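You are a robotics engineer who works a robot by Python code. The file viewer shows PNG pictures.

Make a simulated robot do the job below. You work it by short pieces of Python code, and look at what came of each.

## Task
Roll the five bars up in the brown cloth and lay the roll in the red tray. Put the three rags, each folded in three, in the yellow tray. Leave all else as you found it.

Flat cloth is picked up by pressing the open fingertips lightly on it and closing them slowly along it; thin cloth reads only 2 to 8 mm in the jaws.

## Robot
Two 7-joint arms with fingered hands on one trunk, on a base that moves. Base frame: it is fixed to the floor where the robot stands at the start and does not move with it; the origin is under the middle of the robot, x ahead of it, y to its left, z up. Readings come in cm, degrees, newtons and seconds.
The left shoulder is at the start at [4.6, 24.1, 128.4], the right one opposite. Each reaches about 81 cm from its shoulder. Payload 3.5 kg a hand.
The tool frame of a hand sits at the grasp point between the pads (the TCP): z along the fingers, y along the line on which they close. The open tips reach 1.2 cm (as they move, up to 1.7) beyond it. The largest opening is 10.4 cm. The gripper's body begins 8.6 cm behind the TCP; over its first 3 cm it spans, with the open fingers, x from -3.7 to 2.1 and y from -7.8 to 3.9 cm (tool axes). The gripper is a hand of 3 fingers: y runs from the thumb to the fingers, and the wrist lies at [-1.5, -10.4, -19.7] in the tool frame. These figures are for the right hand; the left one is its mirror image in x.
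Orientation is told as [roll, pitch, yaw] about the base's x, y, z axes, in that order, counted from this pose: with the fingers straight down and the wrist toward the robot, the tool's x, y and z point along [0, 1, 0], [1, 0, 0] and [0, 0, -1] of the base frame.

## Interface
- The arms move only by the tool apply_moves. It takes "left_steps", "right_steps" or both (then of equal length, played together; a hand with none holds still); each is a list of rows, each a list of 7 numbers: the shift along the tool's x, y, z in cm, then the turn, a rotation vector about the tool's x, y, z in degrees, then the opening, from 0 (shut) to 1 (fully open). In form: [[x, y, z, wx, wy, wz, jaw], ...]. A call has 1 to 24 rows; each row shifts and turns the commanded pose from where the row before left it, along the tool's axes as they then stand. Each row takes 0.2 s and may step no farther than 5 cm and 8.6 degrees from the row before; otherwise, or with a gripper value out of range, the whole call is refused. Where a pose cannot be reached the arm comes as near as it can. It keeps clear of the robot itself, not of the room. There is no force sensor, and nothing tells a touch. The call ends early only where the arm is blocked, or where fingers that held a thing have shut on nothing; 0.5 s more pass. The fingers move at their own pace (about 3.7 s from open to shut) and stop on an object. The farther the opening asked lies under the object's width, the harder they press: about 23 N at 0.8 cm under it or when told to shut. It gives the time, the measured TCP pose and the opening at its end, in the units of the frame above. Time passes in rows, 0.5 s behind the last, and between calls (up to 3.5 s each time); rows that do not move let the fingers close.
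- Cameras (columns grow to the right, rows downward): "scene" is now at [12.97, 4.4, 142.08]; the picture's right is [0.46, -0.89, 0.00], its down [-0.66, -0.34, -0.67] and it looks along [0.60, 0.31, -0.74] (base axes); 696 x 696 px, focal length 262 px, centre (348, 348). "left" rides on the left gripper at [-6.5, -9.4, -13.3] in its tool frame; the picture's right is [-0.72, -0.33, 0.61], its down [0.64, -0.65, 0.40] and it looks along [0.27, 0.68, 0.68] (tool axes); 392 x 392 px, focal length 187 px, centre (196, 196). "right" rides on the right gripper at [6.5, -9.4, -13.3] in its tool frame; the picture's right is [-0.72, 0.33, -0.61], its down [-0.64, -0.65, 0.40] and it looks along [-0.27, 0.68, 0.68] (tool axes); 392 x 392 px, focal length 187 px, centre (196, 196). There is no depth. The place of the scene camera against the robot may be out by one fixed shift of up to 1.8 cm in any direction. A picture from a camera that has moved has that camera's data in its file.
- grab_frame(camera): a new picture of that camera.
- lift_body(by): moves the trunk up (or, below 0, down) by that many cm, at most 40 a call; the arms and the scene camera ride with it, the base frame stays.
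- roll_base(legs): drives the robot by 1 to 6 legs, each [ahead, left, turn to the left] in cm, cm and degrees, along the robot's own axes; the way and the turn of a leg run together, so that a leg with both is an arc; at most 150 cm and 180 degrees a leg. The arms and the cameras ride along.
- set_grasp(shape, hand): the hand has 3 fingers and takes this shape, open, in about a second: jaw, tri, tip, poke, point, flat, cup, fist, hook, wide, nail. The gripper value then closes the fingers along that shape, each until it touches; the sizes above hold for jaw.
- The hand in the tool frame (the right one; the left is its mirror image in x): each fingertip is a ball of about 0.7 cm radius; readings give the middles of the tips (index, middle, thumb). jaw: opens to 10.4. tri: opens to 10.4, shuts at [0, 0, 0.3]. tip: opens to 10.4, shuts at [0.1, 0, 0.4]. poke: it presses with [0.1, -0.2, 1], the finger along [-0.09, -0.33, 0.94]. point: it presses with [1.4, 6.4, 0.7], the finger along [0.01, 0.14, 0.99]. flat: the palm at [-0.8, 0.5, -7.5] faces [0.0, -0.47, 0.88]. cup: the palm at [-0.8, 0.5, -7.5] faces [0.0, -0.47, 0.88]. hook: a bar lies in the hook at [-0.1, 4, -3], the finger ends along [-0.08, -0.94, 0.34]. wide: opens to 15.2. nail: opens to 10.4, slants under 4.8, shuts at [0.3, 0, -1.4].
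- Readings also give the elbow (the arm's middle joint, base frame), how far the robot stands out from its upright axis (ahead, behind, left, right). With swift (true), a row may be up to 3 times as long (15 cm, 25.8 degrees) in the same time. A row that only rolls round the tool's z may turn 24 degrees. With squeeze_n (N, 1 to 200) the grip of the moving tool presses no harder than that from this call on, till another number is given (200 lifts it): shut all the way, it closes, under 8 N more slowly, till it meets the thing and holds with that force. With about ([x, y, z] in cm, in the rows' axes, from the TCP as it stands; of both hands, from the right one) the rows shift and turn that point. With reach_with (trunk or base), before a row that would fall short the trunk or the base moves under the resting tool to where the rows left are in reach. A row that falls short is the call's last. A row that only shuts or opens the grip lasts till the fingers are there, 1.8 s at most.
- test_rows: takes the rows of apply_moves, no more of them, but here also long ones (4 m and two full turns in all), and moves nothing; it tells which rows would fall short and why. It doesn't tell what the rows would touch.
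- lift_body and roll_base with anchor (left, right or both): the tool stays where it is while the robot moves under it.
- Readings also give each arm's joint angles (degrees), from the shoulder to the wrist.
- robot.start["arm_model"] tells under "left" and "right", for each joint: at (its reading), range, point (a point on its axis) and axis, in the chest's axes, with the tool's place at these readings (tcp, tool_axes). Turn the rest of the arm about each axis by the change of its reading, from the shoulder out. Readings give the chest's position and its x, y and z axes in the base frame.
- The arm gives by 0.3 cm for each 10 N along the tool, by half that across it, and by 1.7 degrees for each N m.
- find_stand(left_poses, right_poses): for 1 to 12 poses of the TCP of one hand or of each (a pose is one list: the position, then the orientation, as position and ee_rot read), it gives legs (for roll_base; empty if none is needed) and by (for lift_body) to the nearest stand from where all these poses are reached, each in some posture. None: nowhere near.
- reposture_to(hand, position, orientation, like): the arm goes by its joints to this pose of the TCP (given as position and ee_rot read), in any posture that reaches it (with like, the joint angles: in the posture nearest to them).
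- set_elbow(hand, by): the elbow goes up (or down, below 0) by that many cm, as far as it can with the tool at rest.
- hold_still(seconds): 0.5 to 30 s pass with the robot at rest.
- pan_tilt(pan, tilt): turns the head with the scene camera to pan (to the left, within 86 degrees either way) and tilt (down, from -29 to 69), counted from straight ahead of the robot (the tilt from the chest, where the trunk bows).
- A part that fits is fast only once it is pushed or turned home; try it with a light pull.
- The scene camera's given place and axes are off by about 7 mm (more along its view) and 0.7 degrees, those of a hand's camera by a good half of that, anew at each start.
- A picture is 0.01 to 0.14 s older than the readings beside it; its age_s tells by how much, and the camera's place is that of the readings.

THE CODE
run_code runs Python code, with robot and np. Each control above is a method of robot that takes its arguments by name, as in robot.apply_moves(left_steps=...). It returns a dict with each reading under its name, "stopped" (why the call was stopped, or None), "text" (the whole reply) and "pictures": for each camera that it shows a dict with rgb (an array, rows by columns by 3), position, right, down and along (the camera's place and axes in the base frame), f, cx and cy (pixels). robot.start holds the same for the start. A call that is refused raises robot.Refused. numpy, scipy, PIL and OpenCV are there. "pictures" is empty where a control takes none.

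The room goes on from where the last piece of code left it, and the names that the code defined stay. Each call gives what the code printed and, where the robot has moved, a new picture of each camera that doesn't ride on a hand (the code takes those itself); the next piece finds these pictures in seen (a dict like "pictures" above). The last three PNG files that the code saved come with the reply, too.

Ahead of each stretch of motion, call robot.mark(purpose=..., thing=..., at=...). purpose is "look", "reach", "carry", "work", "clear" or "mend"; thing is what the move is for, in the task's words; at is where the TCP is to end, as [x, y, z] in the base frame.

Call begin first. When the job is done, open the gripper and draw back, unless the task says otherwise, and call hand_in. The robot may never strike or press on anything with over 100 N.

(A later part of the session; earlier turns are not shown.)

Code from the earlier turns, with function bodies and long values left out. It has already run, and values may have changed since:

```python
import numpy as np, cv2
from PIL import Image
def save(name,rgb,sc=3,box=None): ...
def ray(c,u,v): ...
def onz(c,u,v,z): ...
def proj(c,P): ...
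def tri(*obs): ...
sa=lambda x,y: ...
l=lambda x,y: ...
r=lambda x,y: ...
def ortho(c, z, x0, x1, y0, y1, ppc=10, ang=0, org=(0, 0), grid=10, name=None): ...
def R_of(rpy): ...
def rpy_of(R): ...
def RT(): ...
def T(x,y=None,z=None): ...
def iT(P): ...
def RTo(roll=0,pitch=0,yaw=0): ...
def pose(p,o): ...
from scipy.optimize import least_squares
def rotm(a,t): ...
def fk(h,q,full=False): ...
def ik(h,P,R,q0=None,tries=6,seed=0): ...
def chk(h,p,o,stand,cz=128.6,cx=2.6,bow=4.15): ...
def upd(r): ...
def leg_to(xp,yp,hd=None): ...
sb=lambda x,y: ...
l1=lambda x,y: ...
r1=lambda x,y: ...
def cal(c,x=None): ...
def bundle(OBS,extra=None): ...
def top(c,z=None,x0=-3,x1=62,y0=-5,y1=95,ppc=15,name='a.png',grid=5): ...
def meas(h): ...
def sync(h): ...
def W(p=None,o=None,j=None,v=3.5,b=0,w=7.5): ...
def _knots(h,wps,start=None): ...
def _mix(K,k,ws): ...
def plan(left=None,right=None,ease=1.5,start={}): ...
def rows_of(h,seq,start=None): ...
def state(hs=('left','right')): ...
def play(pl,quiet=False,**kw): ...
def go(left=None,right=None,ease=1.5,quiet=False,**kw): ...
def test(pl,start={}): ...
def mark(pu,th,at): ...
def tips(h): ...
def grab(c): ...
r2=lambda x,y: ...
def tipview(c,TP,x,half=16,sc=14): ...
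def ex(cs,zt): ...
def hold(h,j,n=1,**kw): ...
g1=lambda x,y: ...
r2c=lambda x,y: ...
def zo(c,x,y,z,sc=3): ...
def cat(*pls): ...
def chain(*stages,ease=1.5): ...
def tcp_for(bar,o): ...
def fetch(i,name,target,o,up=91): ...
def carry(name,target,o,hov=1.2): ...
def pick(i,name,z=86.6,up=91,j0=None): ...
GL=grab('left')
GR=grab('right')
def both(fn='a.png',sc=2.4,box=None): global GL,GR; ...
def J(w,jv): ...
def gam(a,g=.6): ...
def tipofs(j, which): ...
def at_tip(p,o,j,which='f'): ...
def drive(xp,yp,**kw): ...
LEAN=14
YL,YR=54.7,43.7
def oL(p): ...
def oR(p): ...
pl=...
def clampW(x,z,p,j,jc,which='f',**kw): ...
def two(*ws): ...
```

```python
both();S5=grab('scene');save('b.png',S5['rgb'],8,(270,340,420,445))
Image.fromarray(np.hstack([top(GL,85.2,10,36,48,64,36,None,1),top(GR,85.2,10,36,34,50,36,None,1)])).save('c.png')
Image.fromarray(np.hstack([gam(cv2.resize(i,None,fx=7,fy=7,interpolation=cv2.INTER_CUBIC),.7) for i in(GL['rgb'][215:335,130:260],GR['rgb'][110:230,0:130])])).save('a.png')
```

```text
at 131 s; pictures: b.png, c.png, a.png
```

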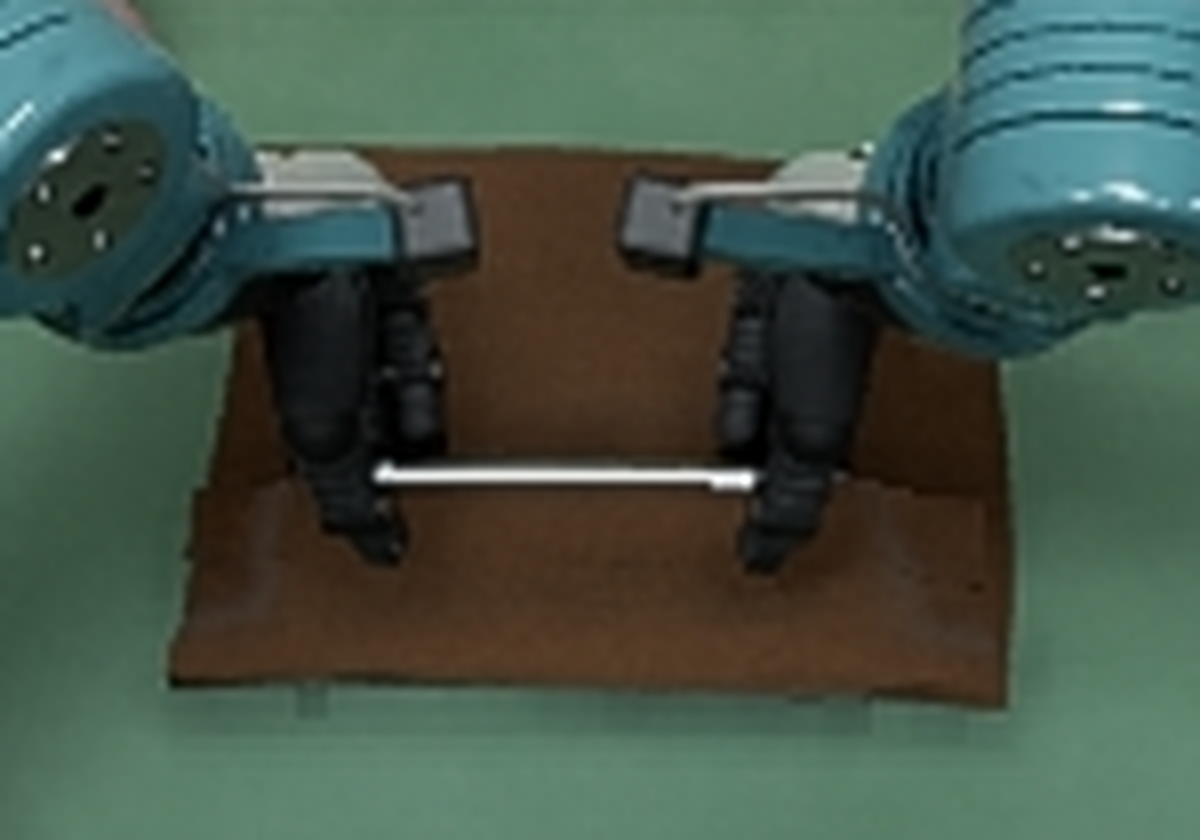

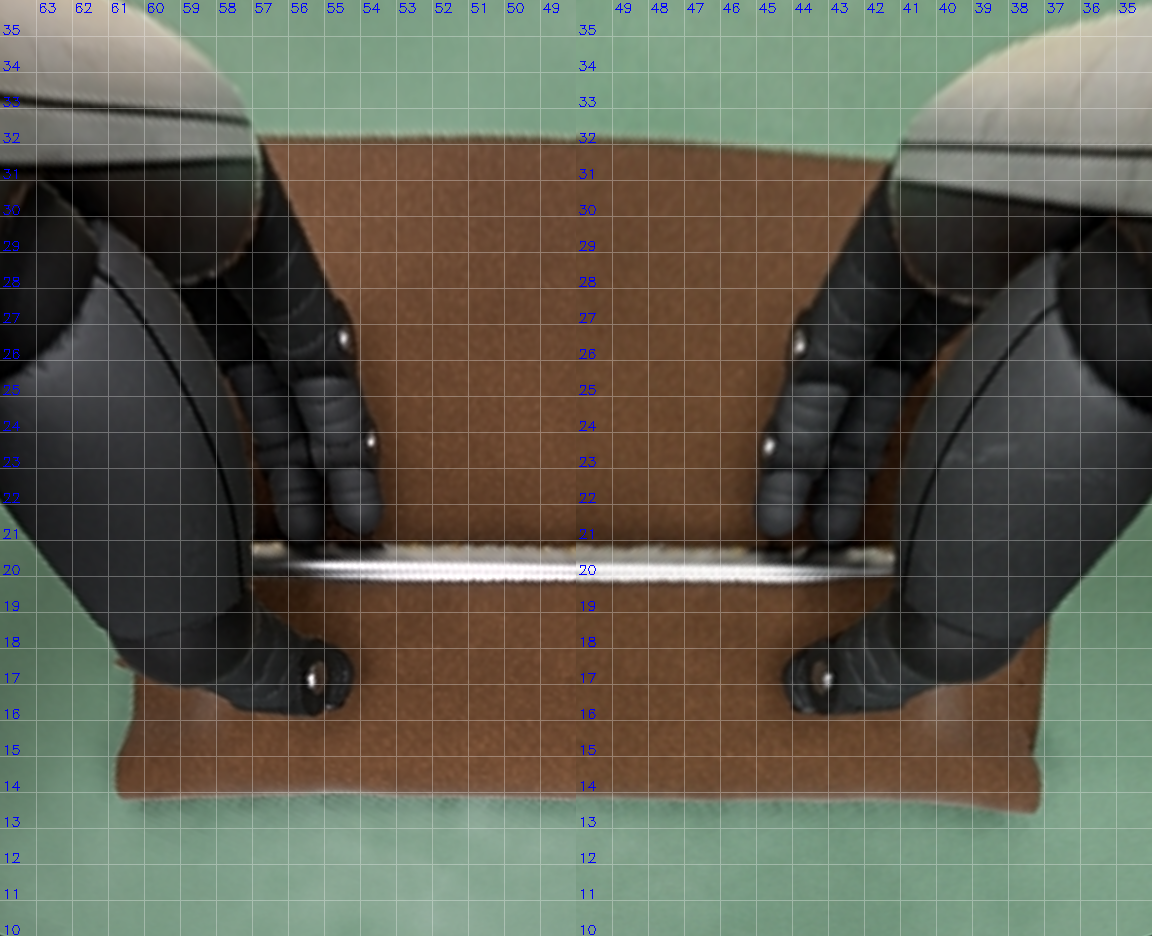

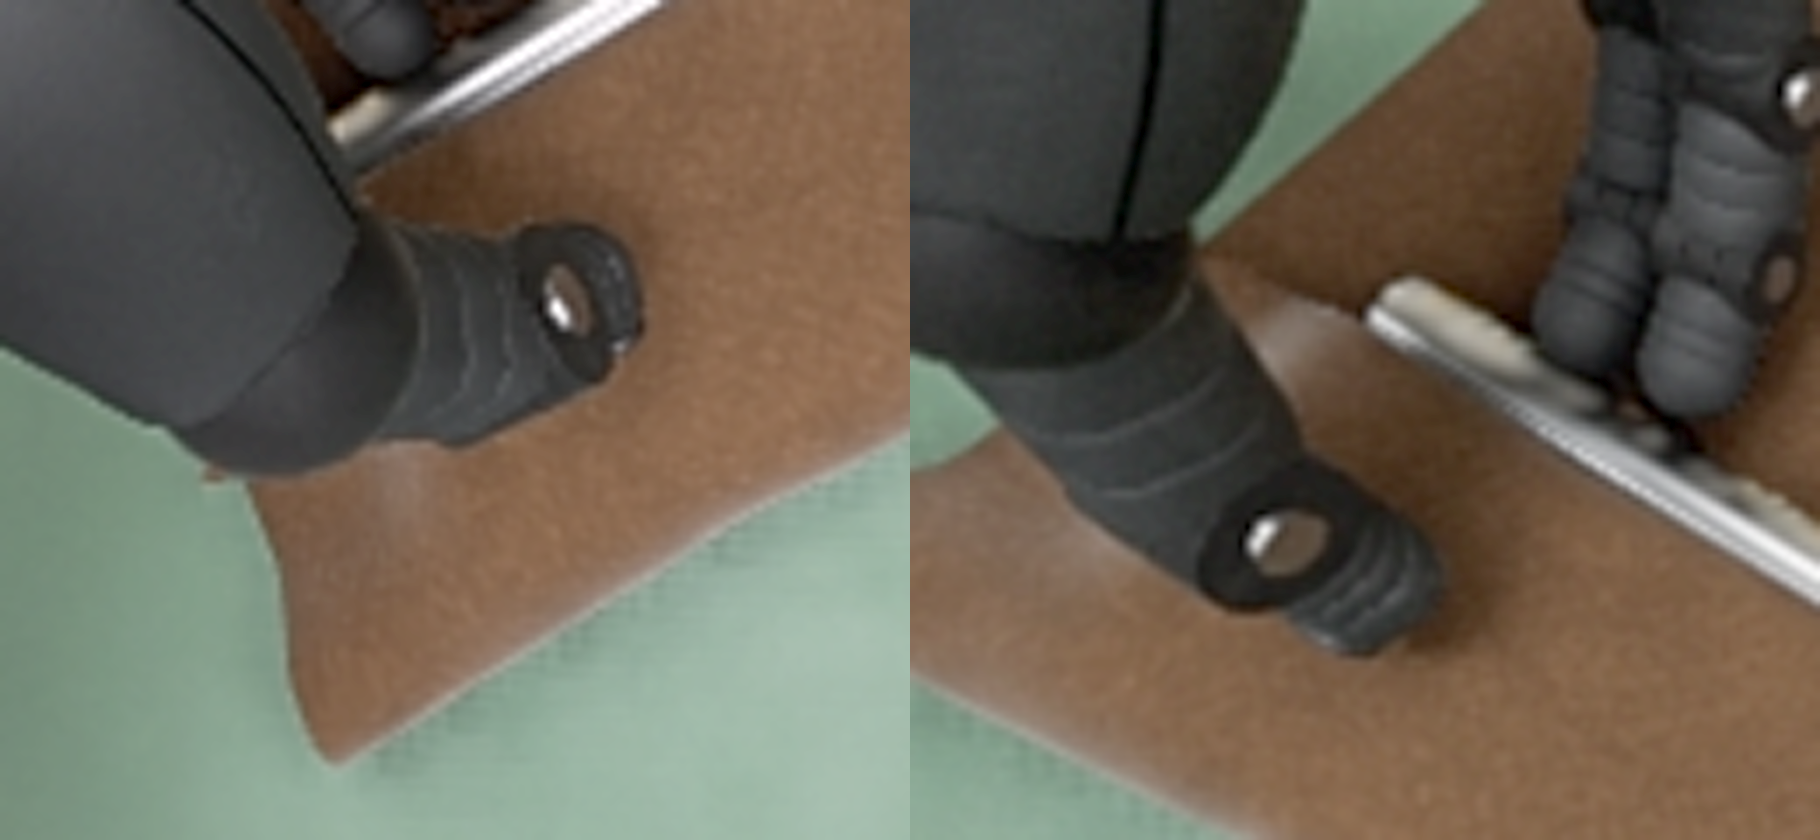

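```python
def span(th,fi,ys=None,lean=None,ref='m',jc=None,**kw):
    # thumb centre (x,z) and finger centre (x,z) -> waypoints of both hands
    out={};lean=LEAN if lean is None else lean;ys=ys or (YL,YR)
    for h,sg,y in(('left',-1,ys[0]),('right',1,ys[1])):
        fx={'m':-1.1,'i':.6,'f':-.25}[ref]*sg
        def pts(v):
            R=R_of([sg*lean,v[2],-.5]);P=np.array([v[0],y,v[1]]);j=v[3]
            return P+R@[0,-(j+1.45)/2,.27],P+R@[fx,(j+1.4)/2,.38]
        def f(v):
            a,b=pts(v);return [a[0]-th[0],a[2]-th[1],b[0]-fi[0],b[2]-fi[1]]
        v=least_squares(f,[(th[0]+fi[0])/2,(th[1]+fi[1])/2+.4,0,3]).x
        out[h]=J(W([v[0],y,v[1]],[sg*lean,v[2],-.5],max(v[3],0) if jc is None else jc,**{k:x for k,x in kw.items() if k!='jv'}),kw.get('jv',.56))
    return out
mark('mend','brown cloth, hem of the flap',[15.5,YR,86.6])
go(**two(span((15.5,87.8),(21.9,86.8),v=1,b=.5),span((13.9,87.2),(21.0,86.9),v=1,b=.4),span((13.9,86.1),(20.9,86.2),v=.6)),ease=1)
both();print(tips('left').round(2),tips('right').round(2))
```

```text
rows 7 clock 132.4 wall 6
  left [17.29 54.7  86.63] [-13.9  -4.   -0.5] grip 5.5 dP [-0.09  0.    0.03] dR 0.2 q [ 11  23 -46 118  -4 -69  57] elb [-12.  82. 100.]
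  right [17.29 43.75 86.67] [14.  -3.9 -0.4] grip 5.54 dP [-0.09  0.05  0.07] dR 0.1 q [  64   31 -108  116    6  -71  114] elb [  6.  11. 114.]
[[20.87 53.94 86.63]
 [20.85 55.63 86.23]
 [13.76 54.79 86.04]] [[20.84 44.39 86.68]
 [20.72 42.71 86.26]
 [13.79 43.79 86.14]]
at 132 s; pictures: scene, a.png
```

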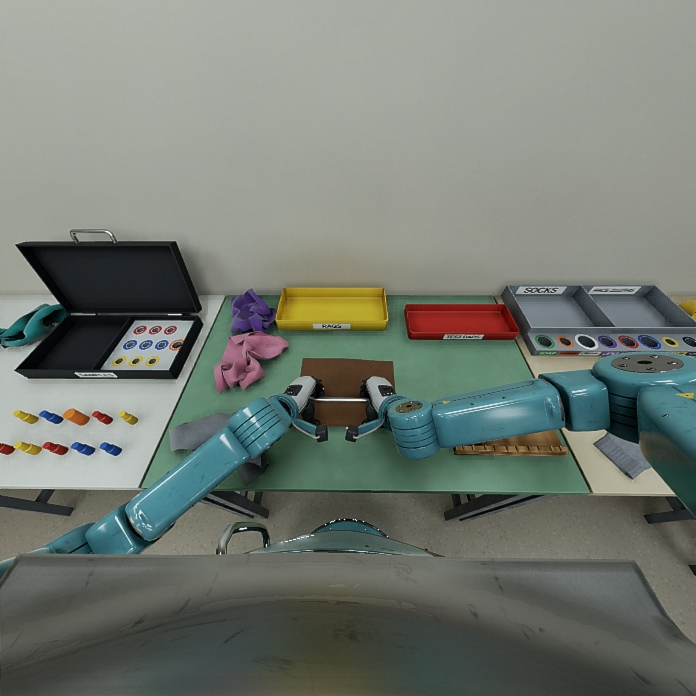

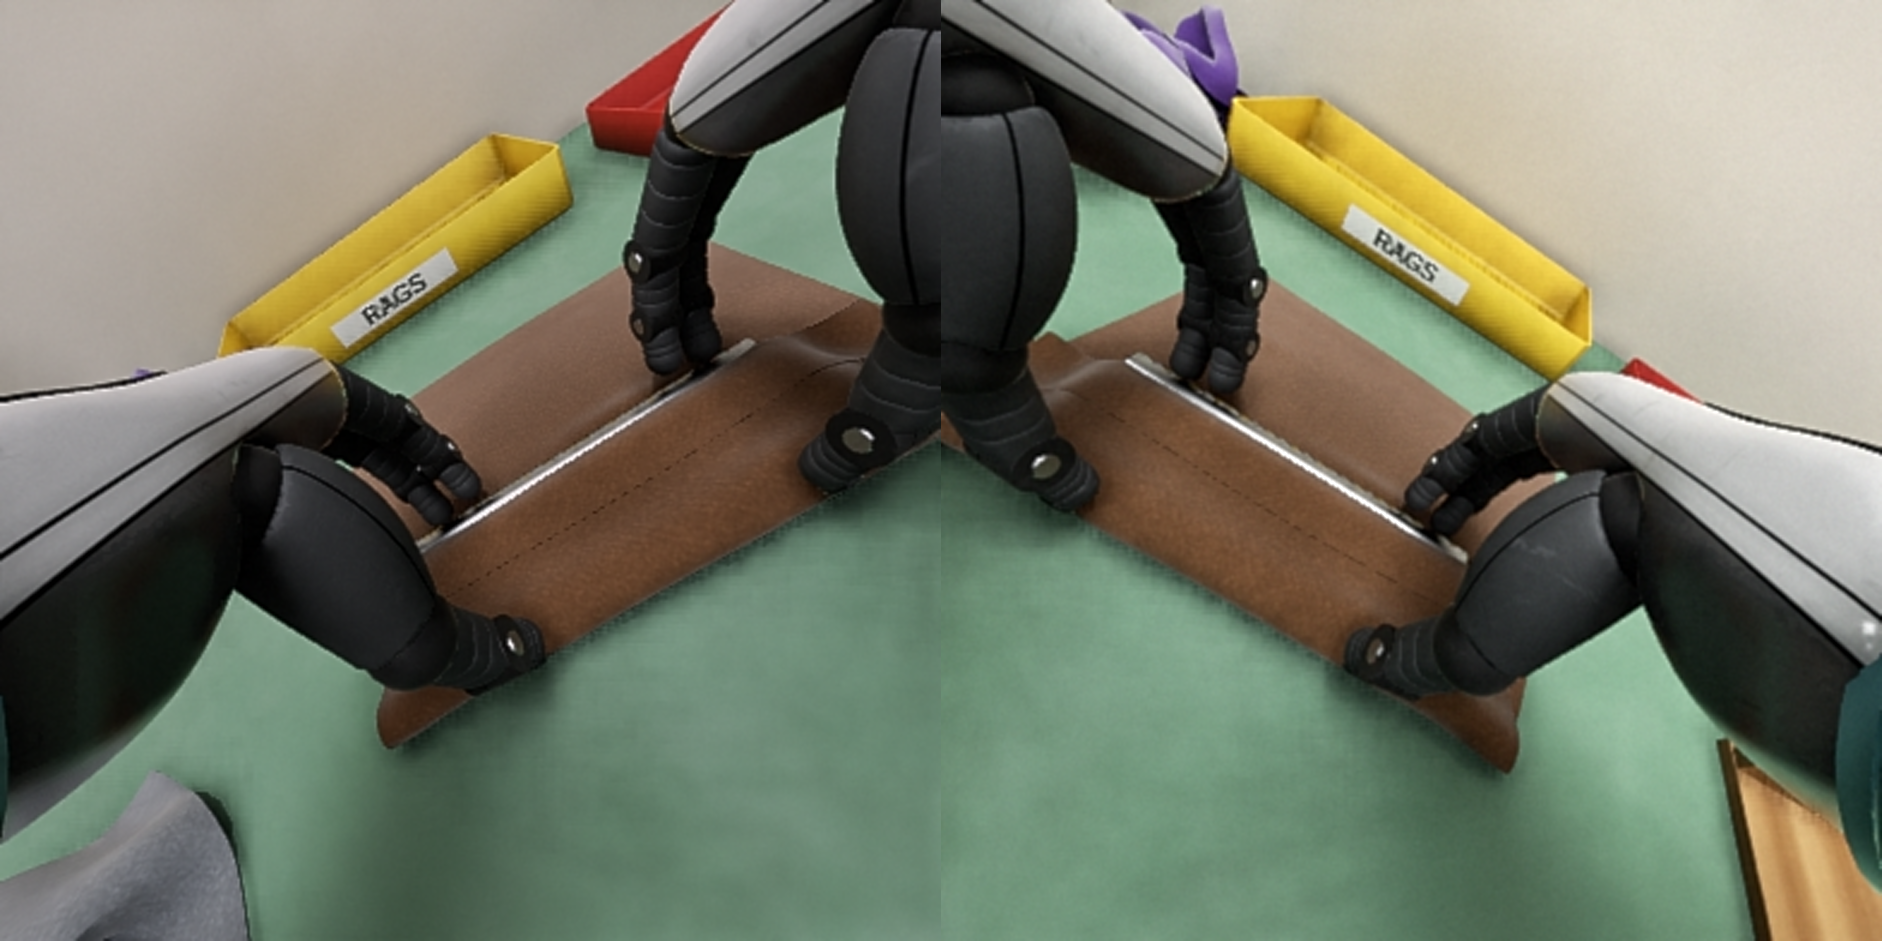

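```python
go(**two(span((14.05,86.1),(17.6,86.2),jv=.4)),ease=1)
both();print(tips('left').round(2),tips('right').round(2))
```

```text
rows 10 clock 134.9 wall 12
  left [15.69 54.75 86.68] [-13.8  -7.8  -0.5] grip 1.95 dP [-0.08  0.05  0.08] dR 0.2 q [  6  24 -47 120 -11 -66  59] elb [-15.  83. 100.]
  right [15.69 43.71 86.67] [14.1 -7.4 -0.5] grip 2.07 dP [-0.09  0.01  0.07] dR 0.2 q [  61   31 -110  119   -2  -76  116] elb [  5.  11. 113.]
[[16.93 54.17 86.76]
 [17.56 55.74 86.34]
 [14.76 54.63 86.45]] [[17.26 44.44 86.78]
 [17.39 42.66 86.3 ]
 [14.33 43.69 86.3 ]]
at 135 s; pictures: scene, a.png
```

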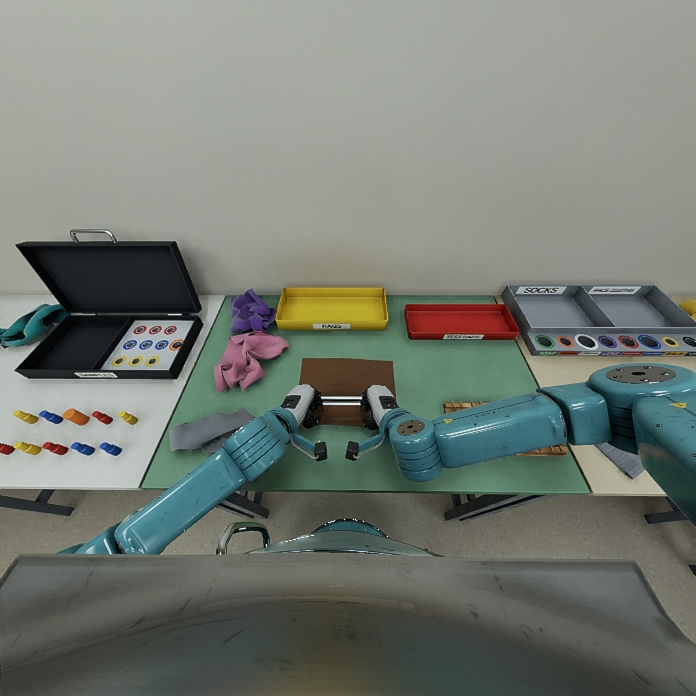

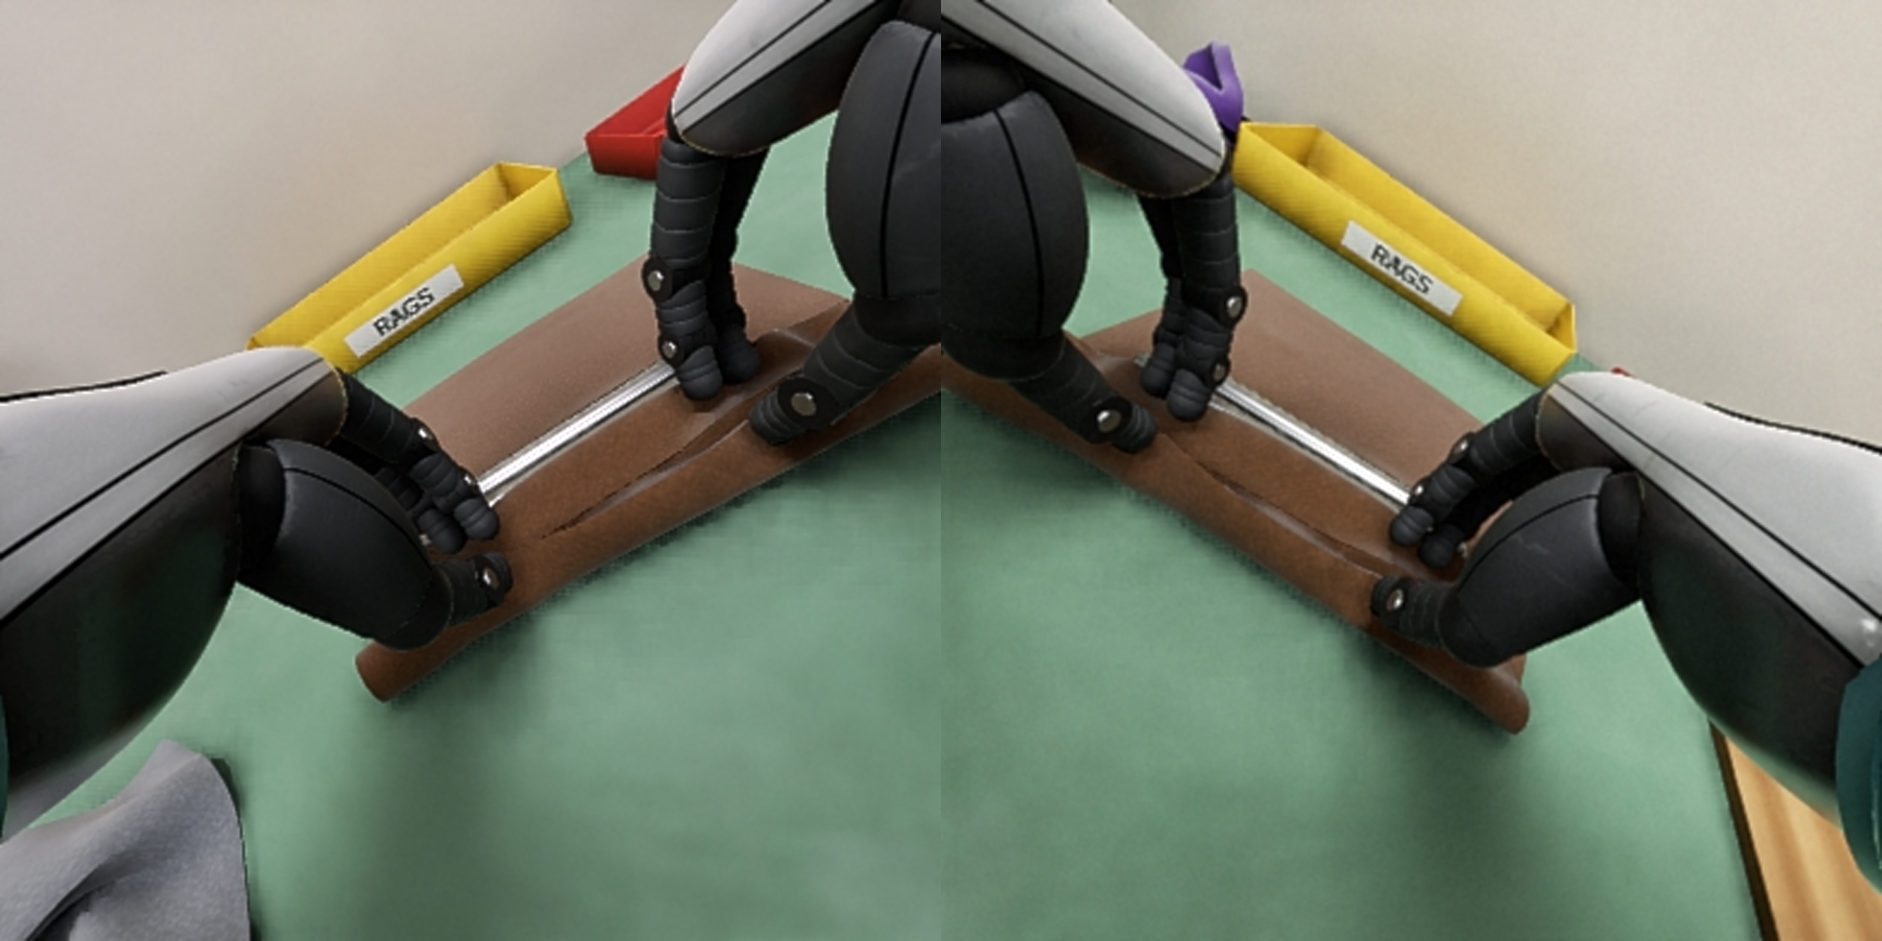

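```python
S5=grab('scene');save('b.png',gam(S5['rgb'],.7),9,(280,360,410,445))
Image.fromarray(np.hstack([top(GL,85.7,10,26,46,64,45,None,1),top(GR,85.7,10,26,34,52,45,None,1)])).save('c.png')
Image.fromarray(np.hstack([gam(cv2.resize(i,None,fx=5,fy=5,interpolation=cv2.INTER_CUBIC),.7) for i in(GL['rgb'][120:300,200:392],GR['rgb'][120:300,0:192])])).save('a.png')
```

```text
at 135 s; pictures: b.png, c.png, a.png
```

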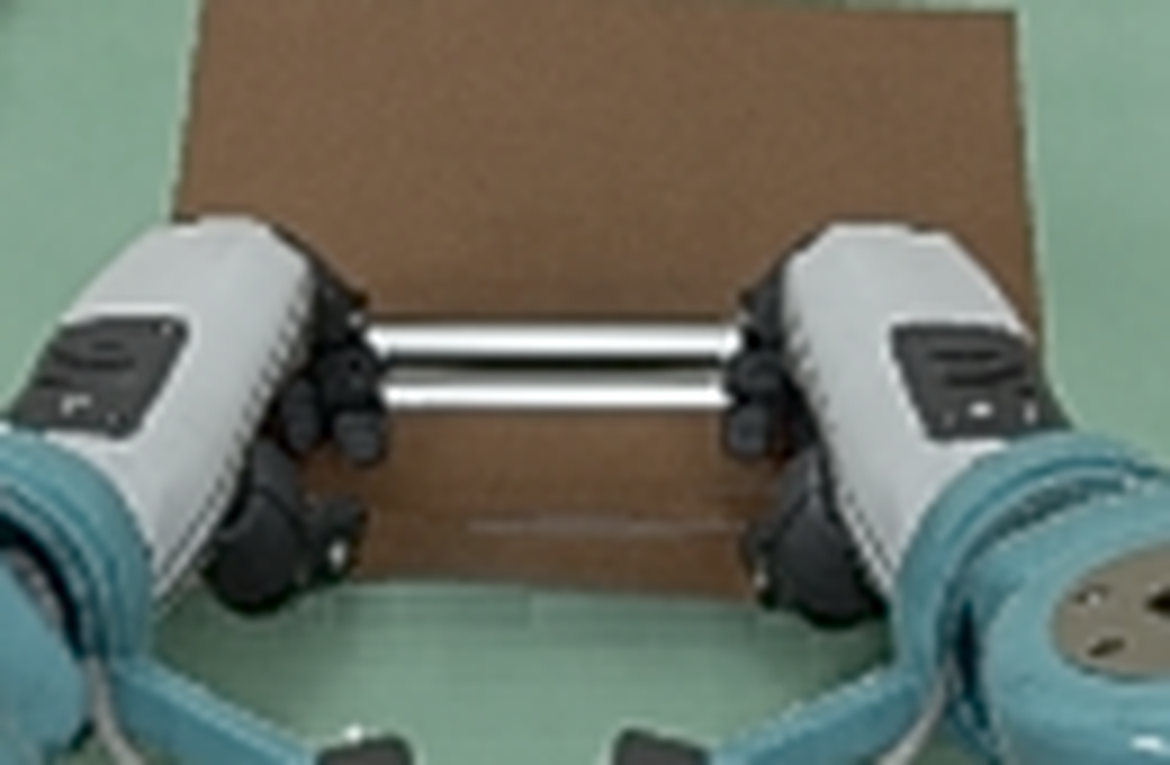

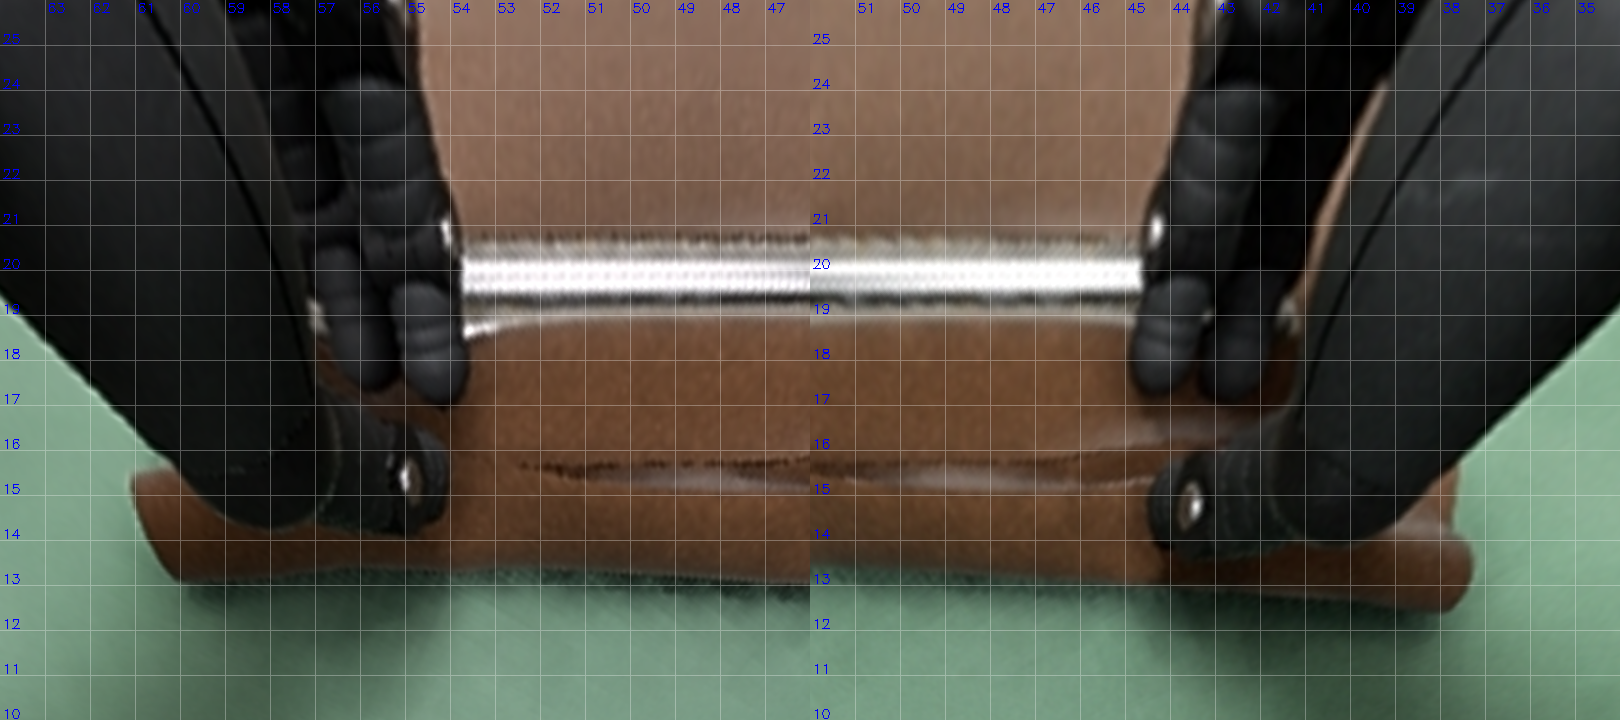

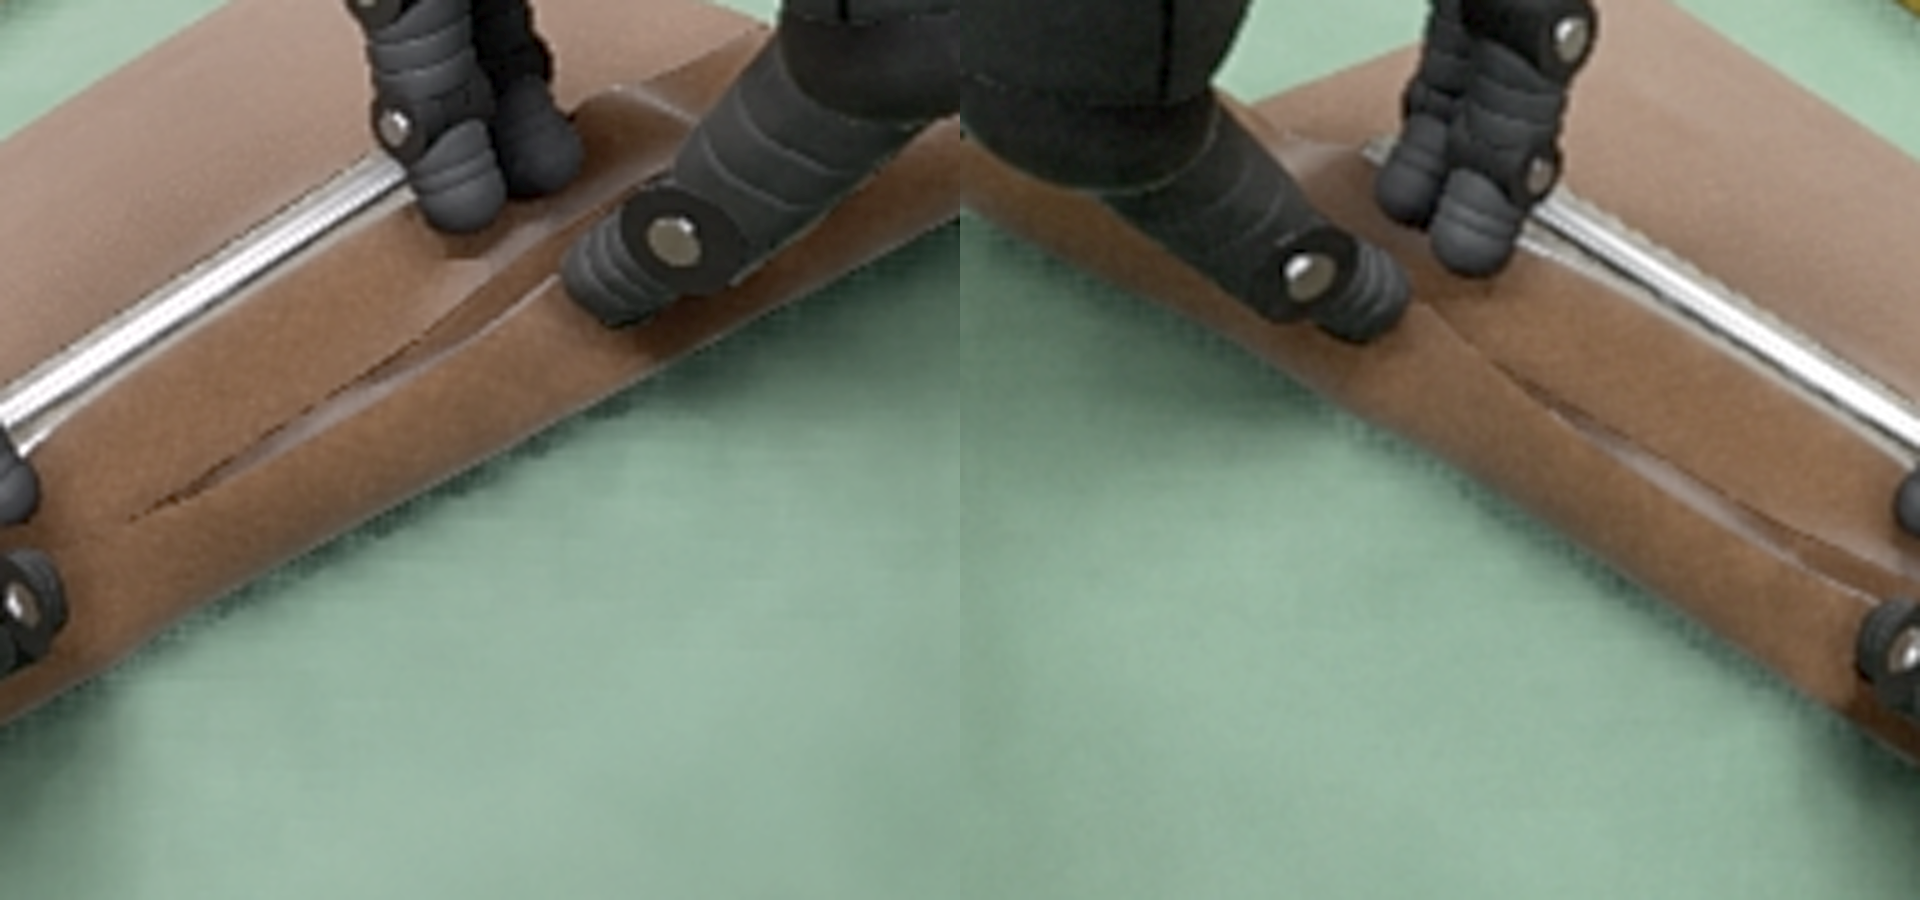

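```python
def fing(x,z,p,j,ys=None,lean=None,**kw):
    out={};lean=LEAN if lean is None else lean;ys=ys or (YL,YR)
    for h,sg,y in(('left',-1,ys[0]),('right',1,ys[1])):
        o=[sg*lean,p,-.5];d=R_of(o)@[-1.1*sg,(j+1.4)/2,.38]
        out[h]=J(W([x-d[0],y,z-d[2]],o,j,**{k:v for k,v in kw.items() if k!='jv'}),kw.get('jv',.56))
    return out
mark('mend','brown cloth, flap',[3.6,YR,85.8])
pl1=chain(two(fing(17.3,86.25,12,2.4,w=6,b=.2),fing(14.5,86.25,14,2.4,v=.8,b=.5),fing(13.3,85.6,16,2.4,v=.6,b=.4),fing(12.3,85.05,16,2.4,v=.6,b=.4),fing(10.5,85.0,16,2.4,v=.8)),ease=1)
play(pl1);both();print(tips('left').round(2),tips('right').round(2))
```

```text
rows 14 clock 138.3 wall 15
  left [ 8.75 54.7  86.14] [-13.8  15.8  -0.3] grip 2.61 dP [-0.09  0.    0.01] dR 0.3 q [  9  22 -45 124  10 -88  58] elb [-13.  82. 100.]
  right [ 8.78 43.67 86.23] [13.9 15.9 -0.6] grip 2.38 dP [-0.07 -0.03  0.1 ] dR 0.2 q [  64   32 -107  123   26  -72  112] elb [  6.  11. 114.]
[[10.44 53.96 85.38]
 [10.66 55.79 84.95]
 [ 6.74 54.65 86.5 ]] [[10.58 44.38 85.49]
 [10.81 42.66 84.93]
 [ 6.75 43.81 86.44]]
at 138 s; pictures: scene, a.png
```

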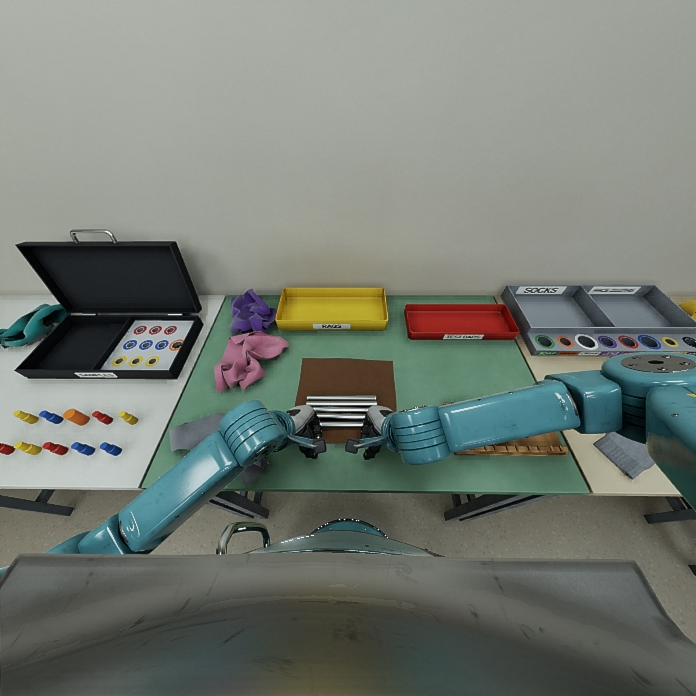

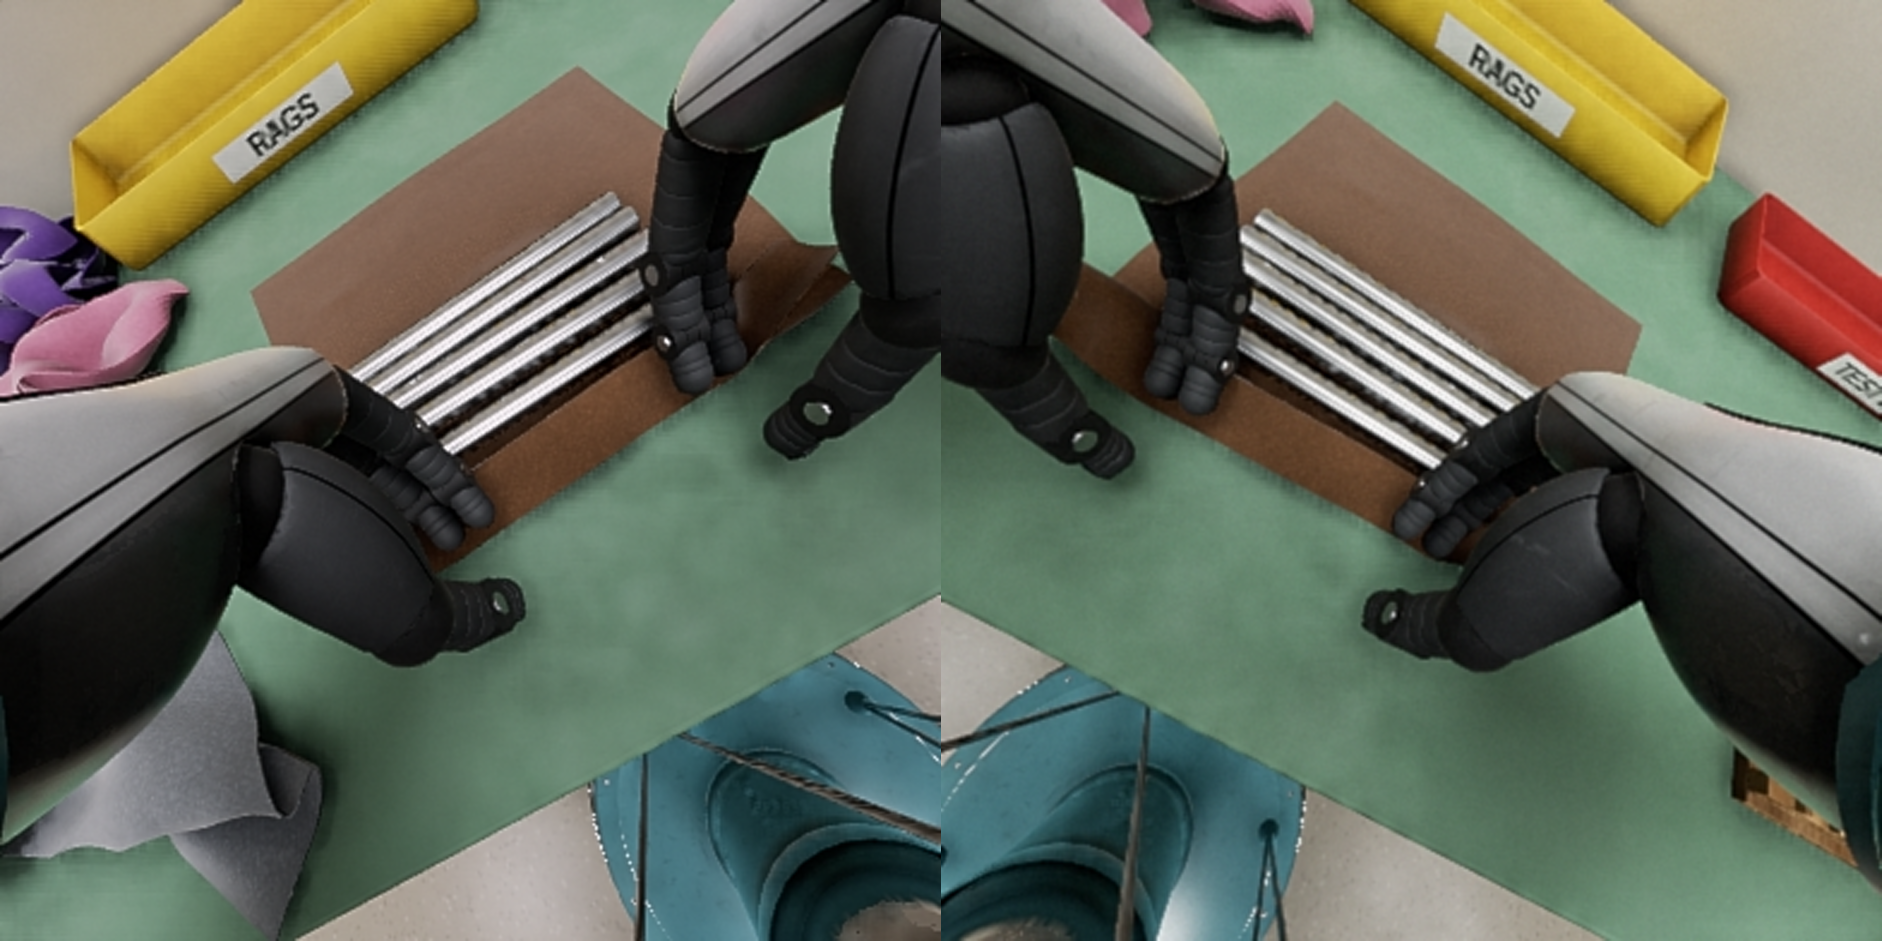

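```python
go(**two(fing(7.5,84.9,16,2.4,v=.8,b=.5),fing(4.9,84.8,16,2.4,v=.8)),ease=1);both();print(tips('left').round(2),tips('right').round(2))
S5=grab('scene');top(S5,84.2,-2,36,32,66,30,'b.png',2);
```

```text
rows 9 clock 140.9 wall 6
  left [ 3.16 54.71 85.98] [-13.9  15.9  -0.3] grip 2.61 dP [-0.08  0.01  0.05] dR 0.2 q [  1  26 -49 132   3 -88  62] elb [-17.  83. 100.]
  right [ 3.1  43.69 85.98] [14.  15.9 -0.6] grip 2.38 dP [-0.15 -0.01  0.05] dR 0.1 q [  59   32 -110  130   18  -80  118] elb [  4.  11. 112.]
[[ 4.85 53.97 85.22]
 [ 4.86 55.71 84.8 ]
 [ 1.16 54.66 86.34]] [[ 4.9  44.4  85.24]
 [ 4.8  42.67 84.8 ]
 [ 1.07 43.83 86.2 ]]
at 141 s; pictures: scene, a.png, b.png
```

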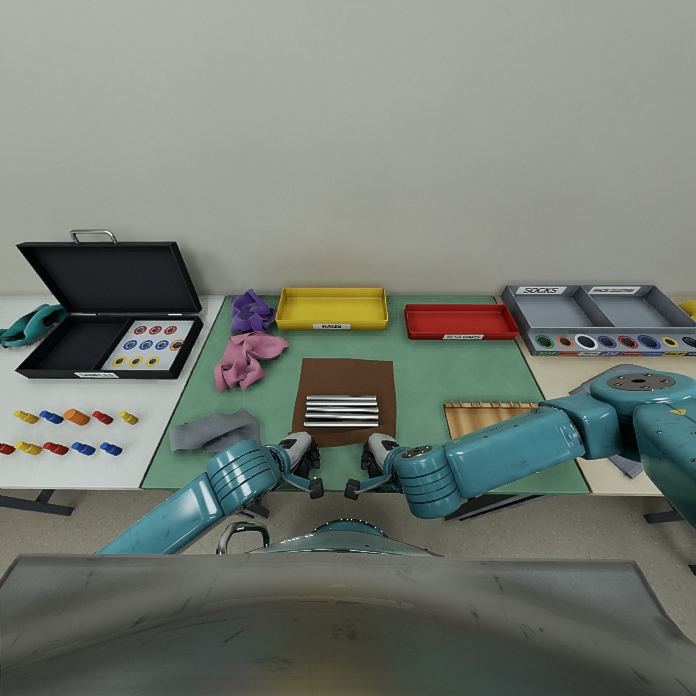

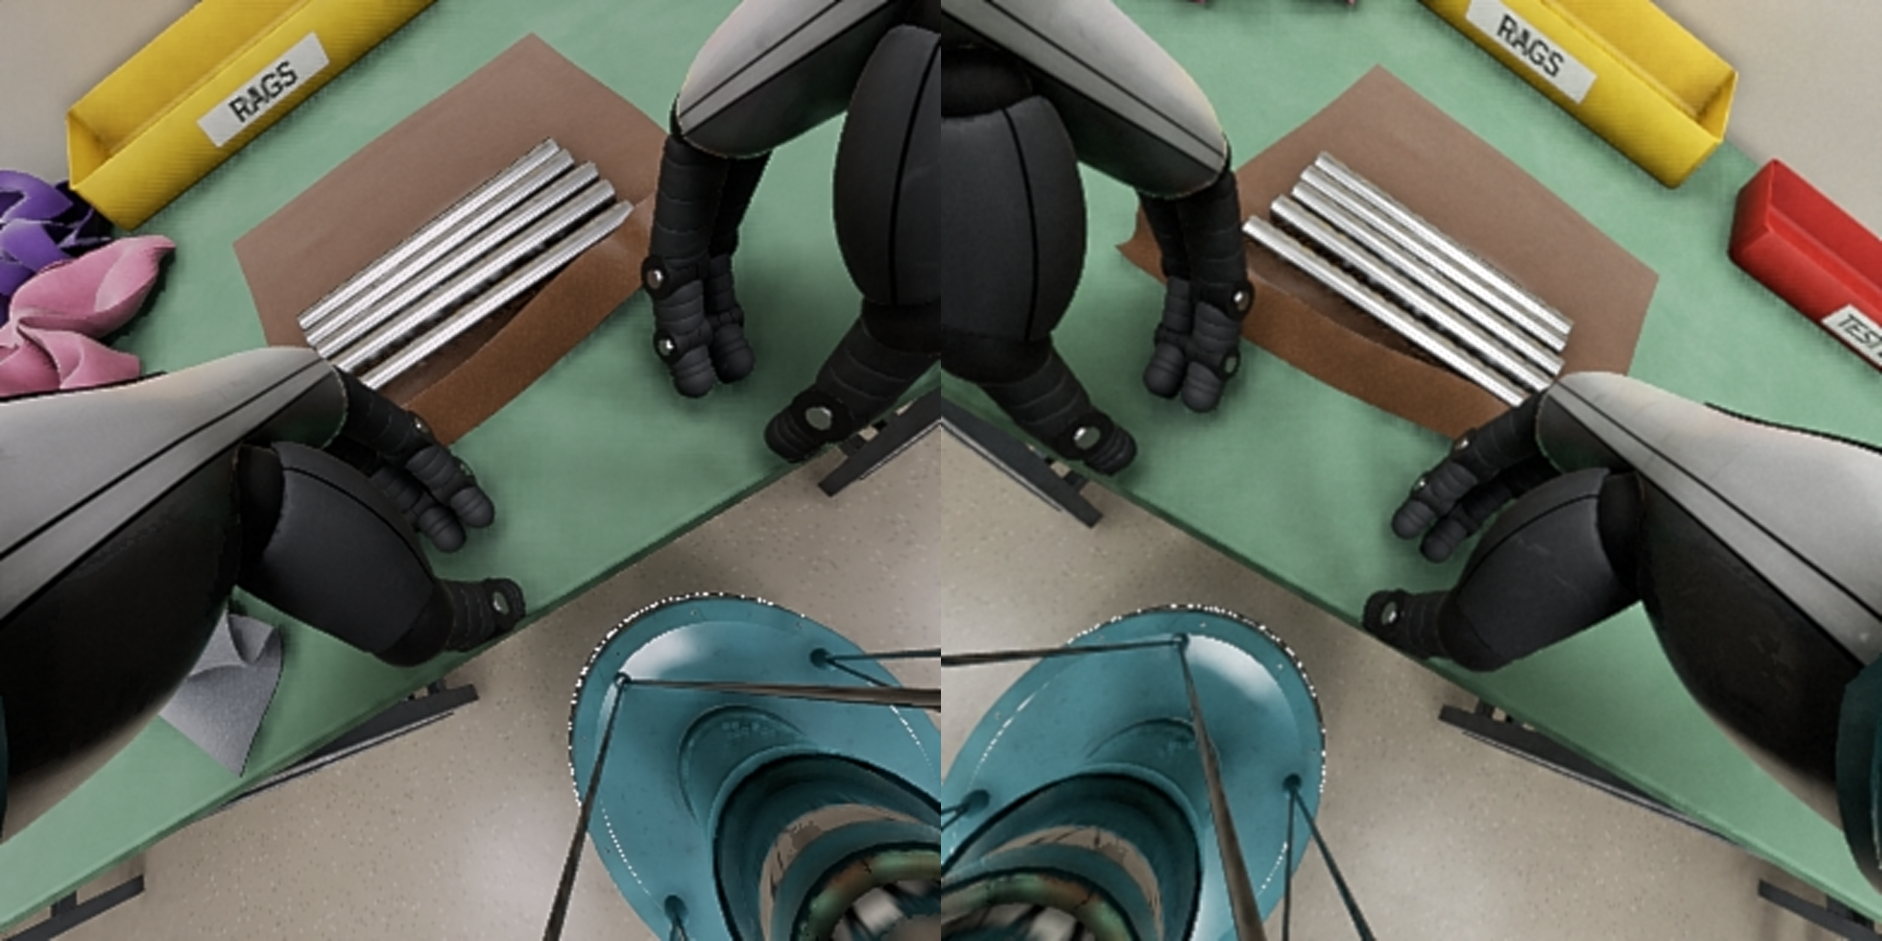

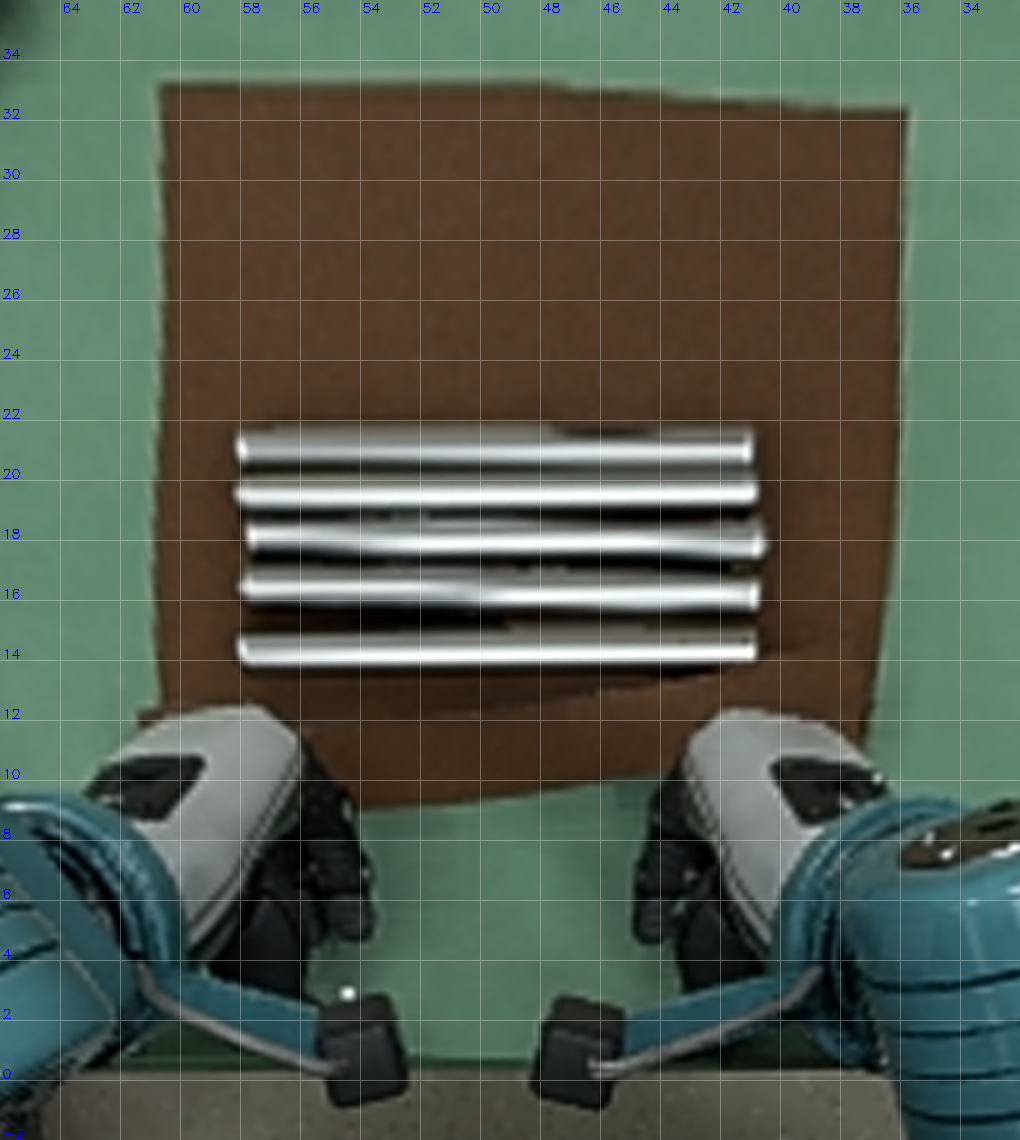

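```python
mark('mend','brown cloth, near corners',[9,37,89])
go(left=[W([4.5,56,88.5],v=1.5,b=1.5),W([9,60.5,89.5],[0,10,0],4,v=1.8)],right=[W([4.5,42.5,88.5],v=1.5,b=1.5),W([9.5,37.5,89.5],[0,10,0],4,v=1.8)])
both();S5=grab('scene')
Image.fromarray(np.hstack([top(GL,84.6,4,20,50,66,50,None,1),top(GR,84.6,4,20,32,48,50,None,1)])).save('b.png')
```

```text
rows 8 clock 143.0 wall 1
  left [ 8.89 60.48 89.56] [ 0.2  9.9 -0. ] grip 4.02 dP [-0.11 -0.02  0.06] dR 0.2 q [  12   28  -48  134    3 -100   54] elb [-12.  84. 101.]
  right [ 9.36 37.48 89.51] [ 0.1 10.   0. ] grip 3.82 dP [-0.14 -0.02  0.01] dR 0.1 q [  72   35 -111  132   28  -86  107] elb [  7.   9. 118.]
at 143 s; pictures: scene, a.png, b.png
```

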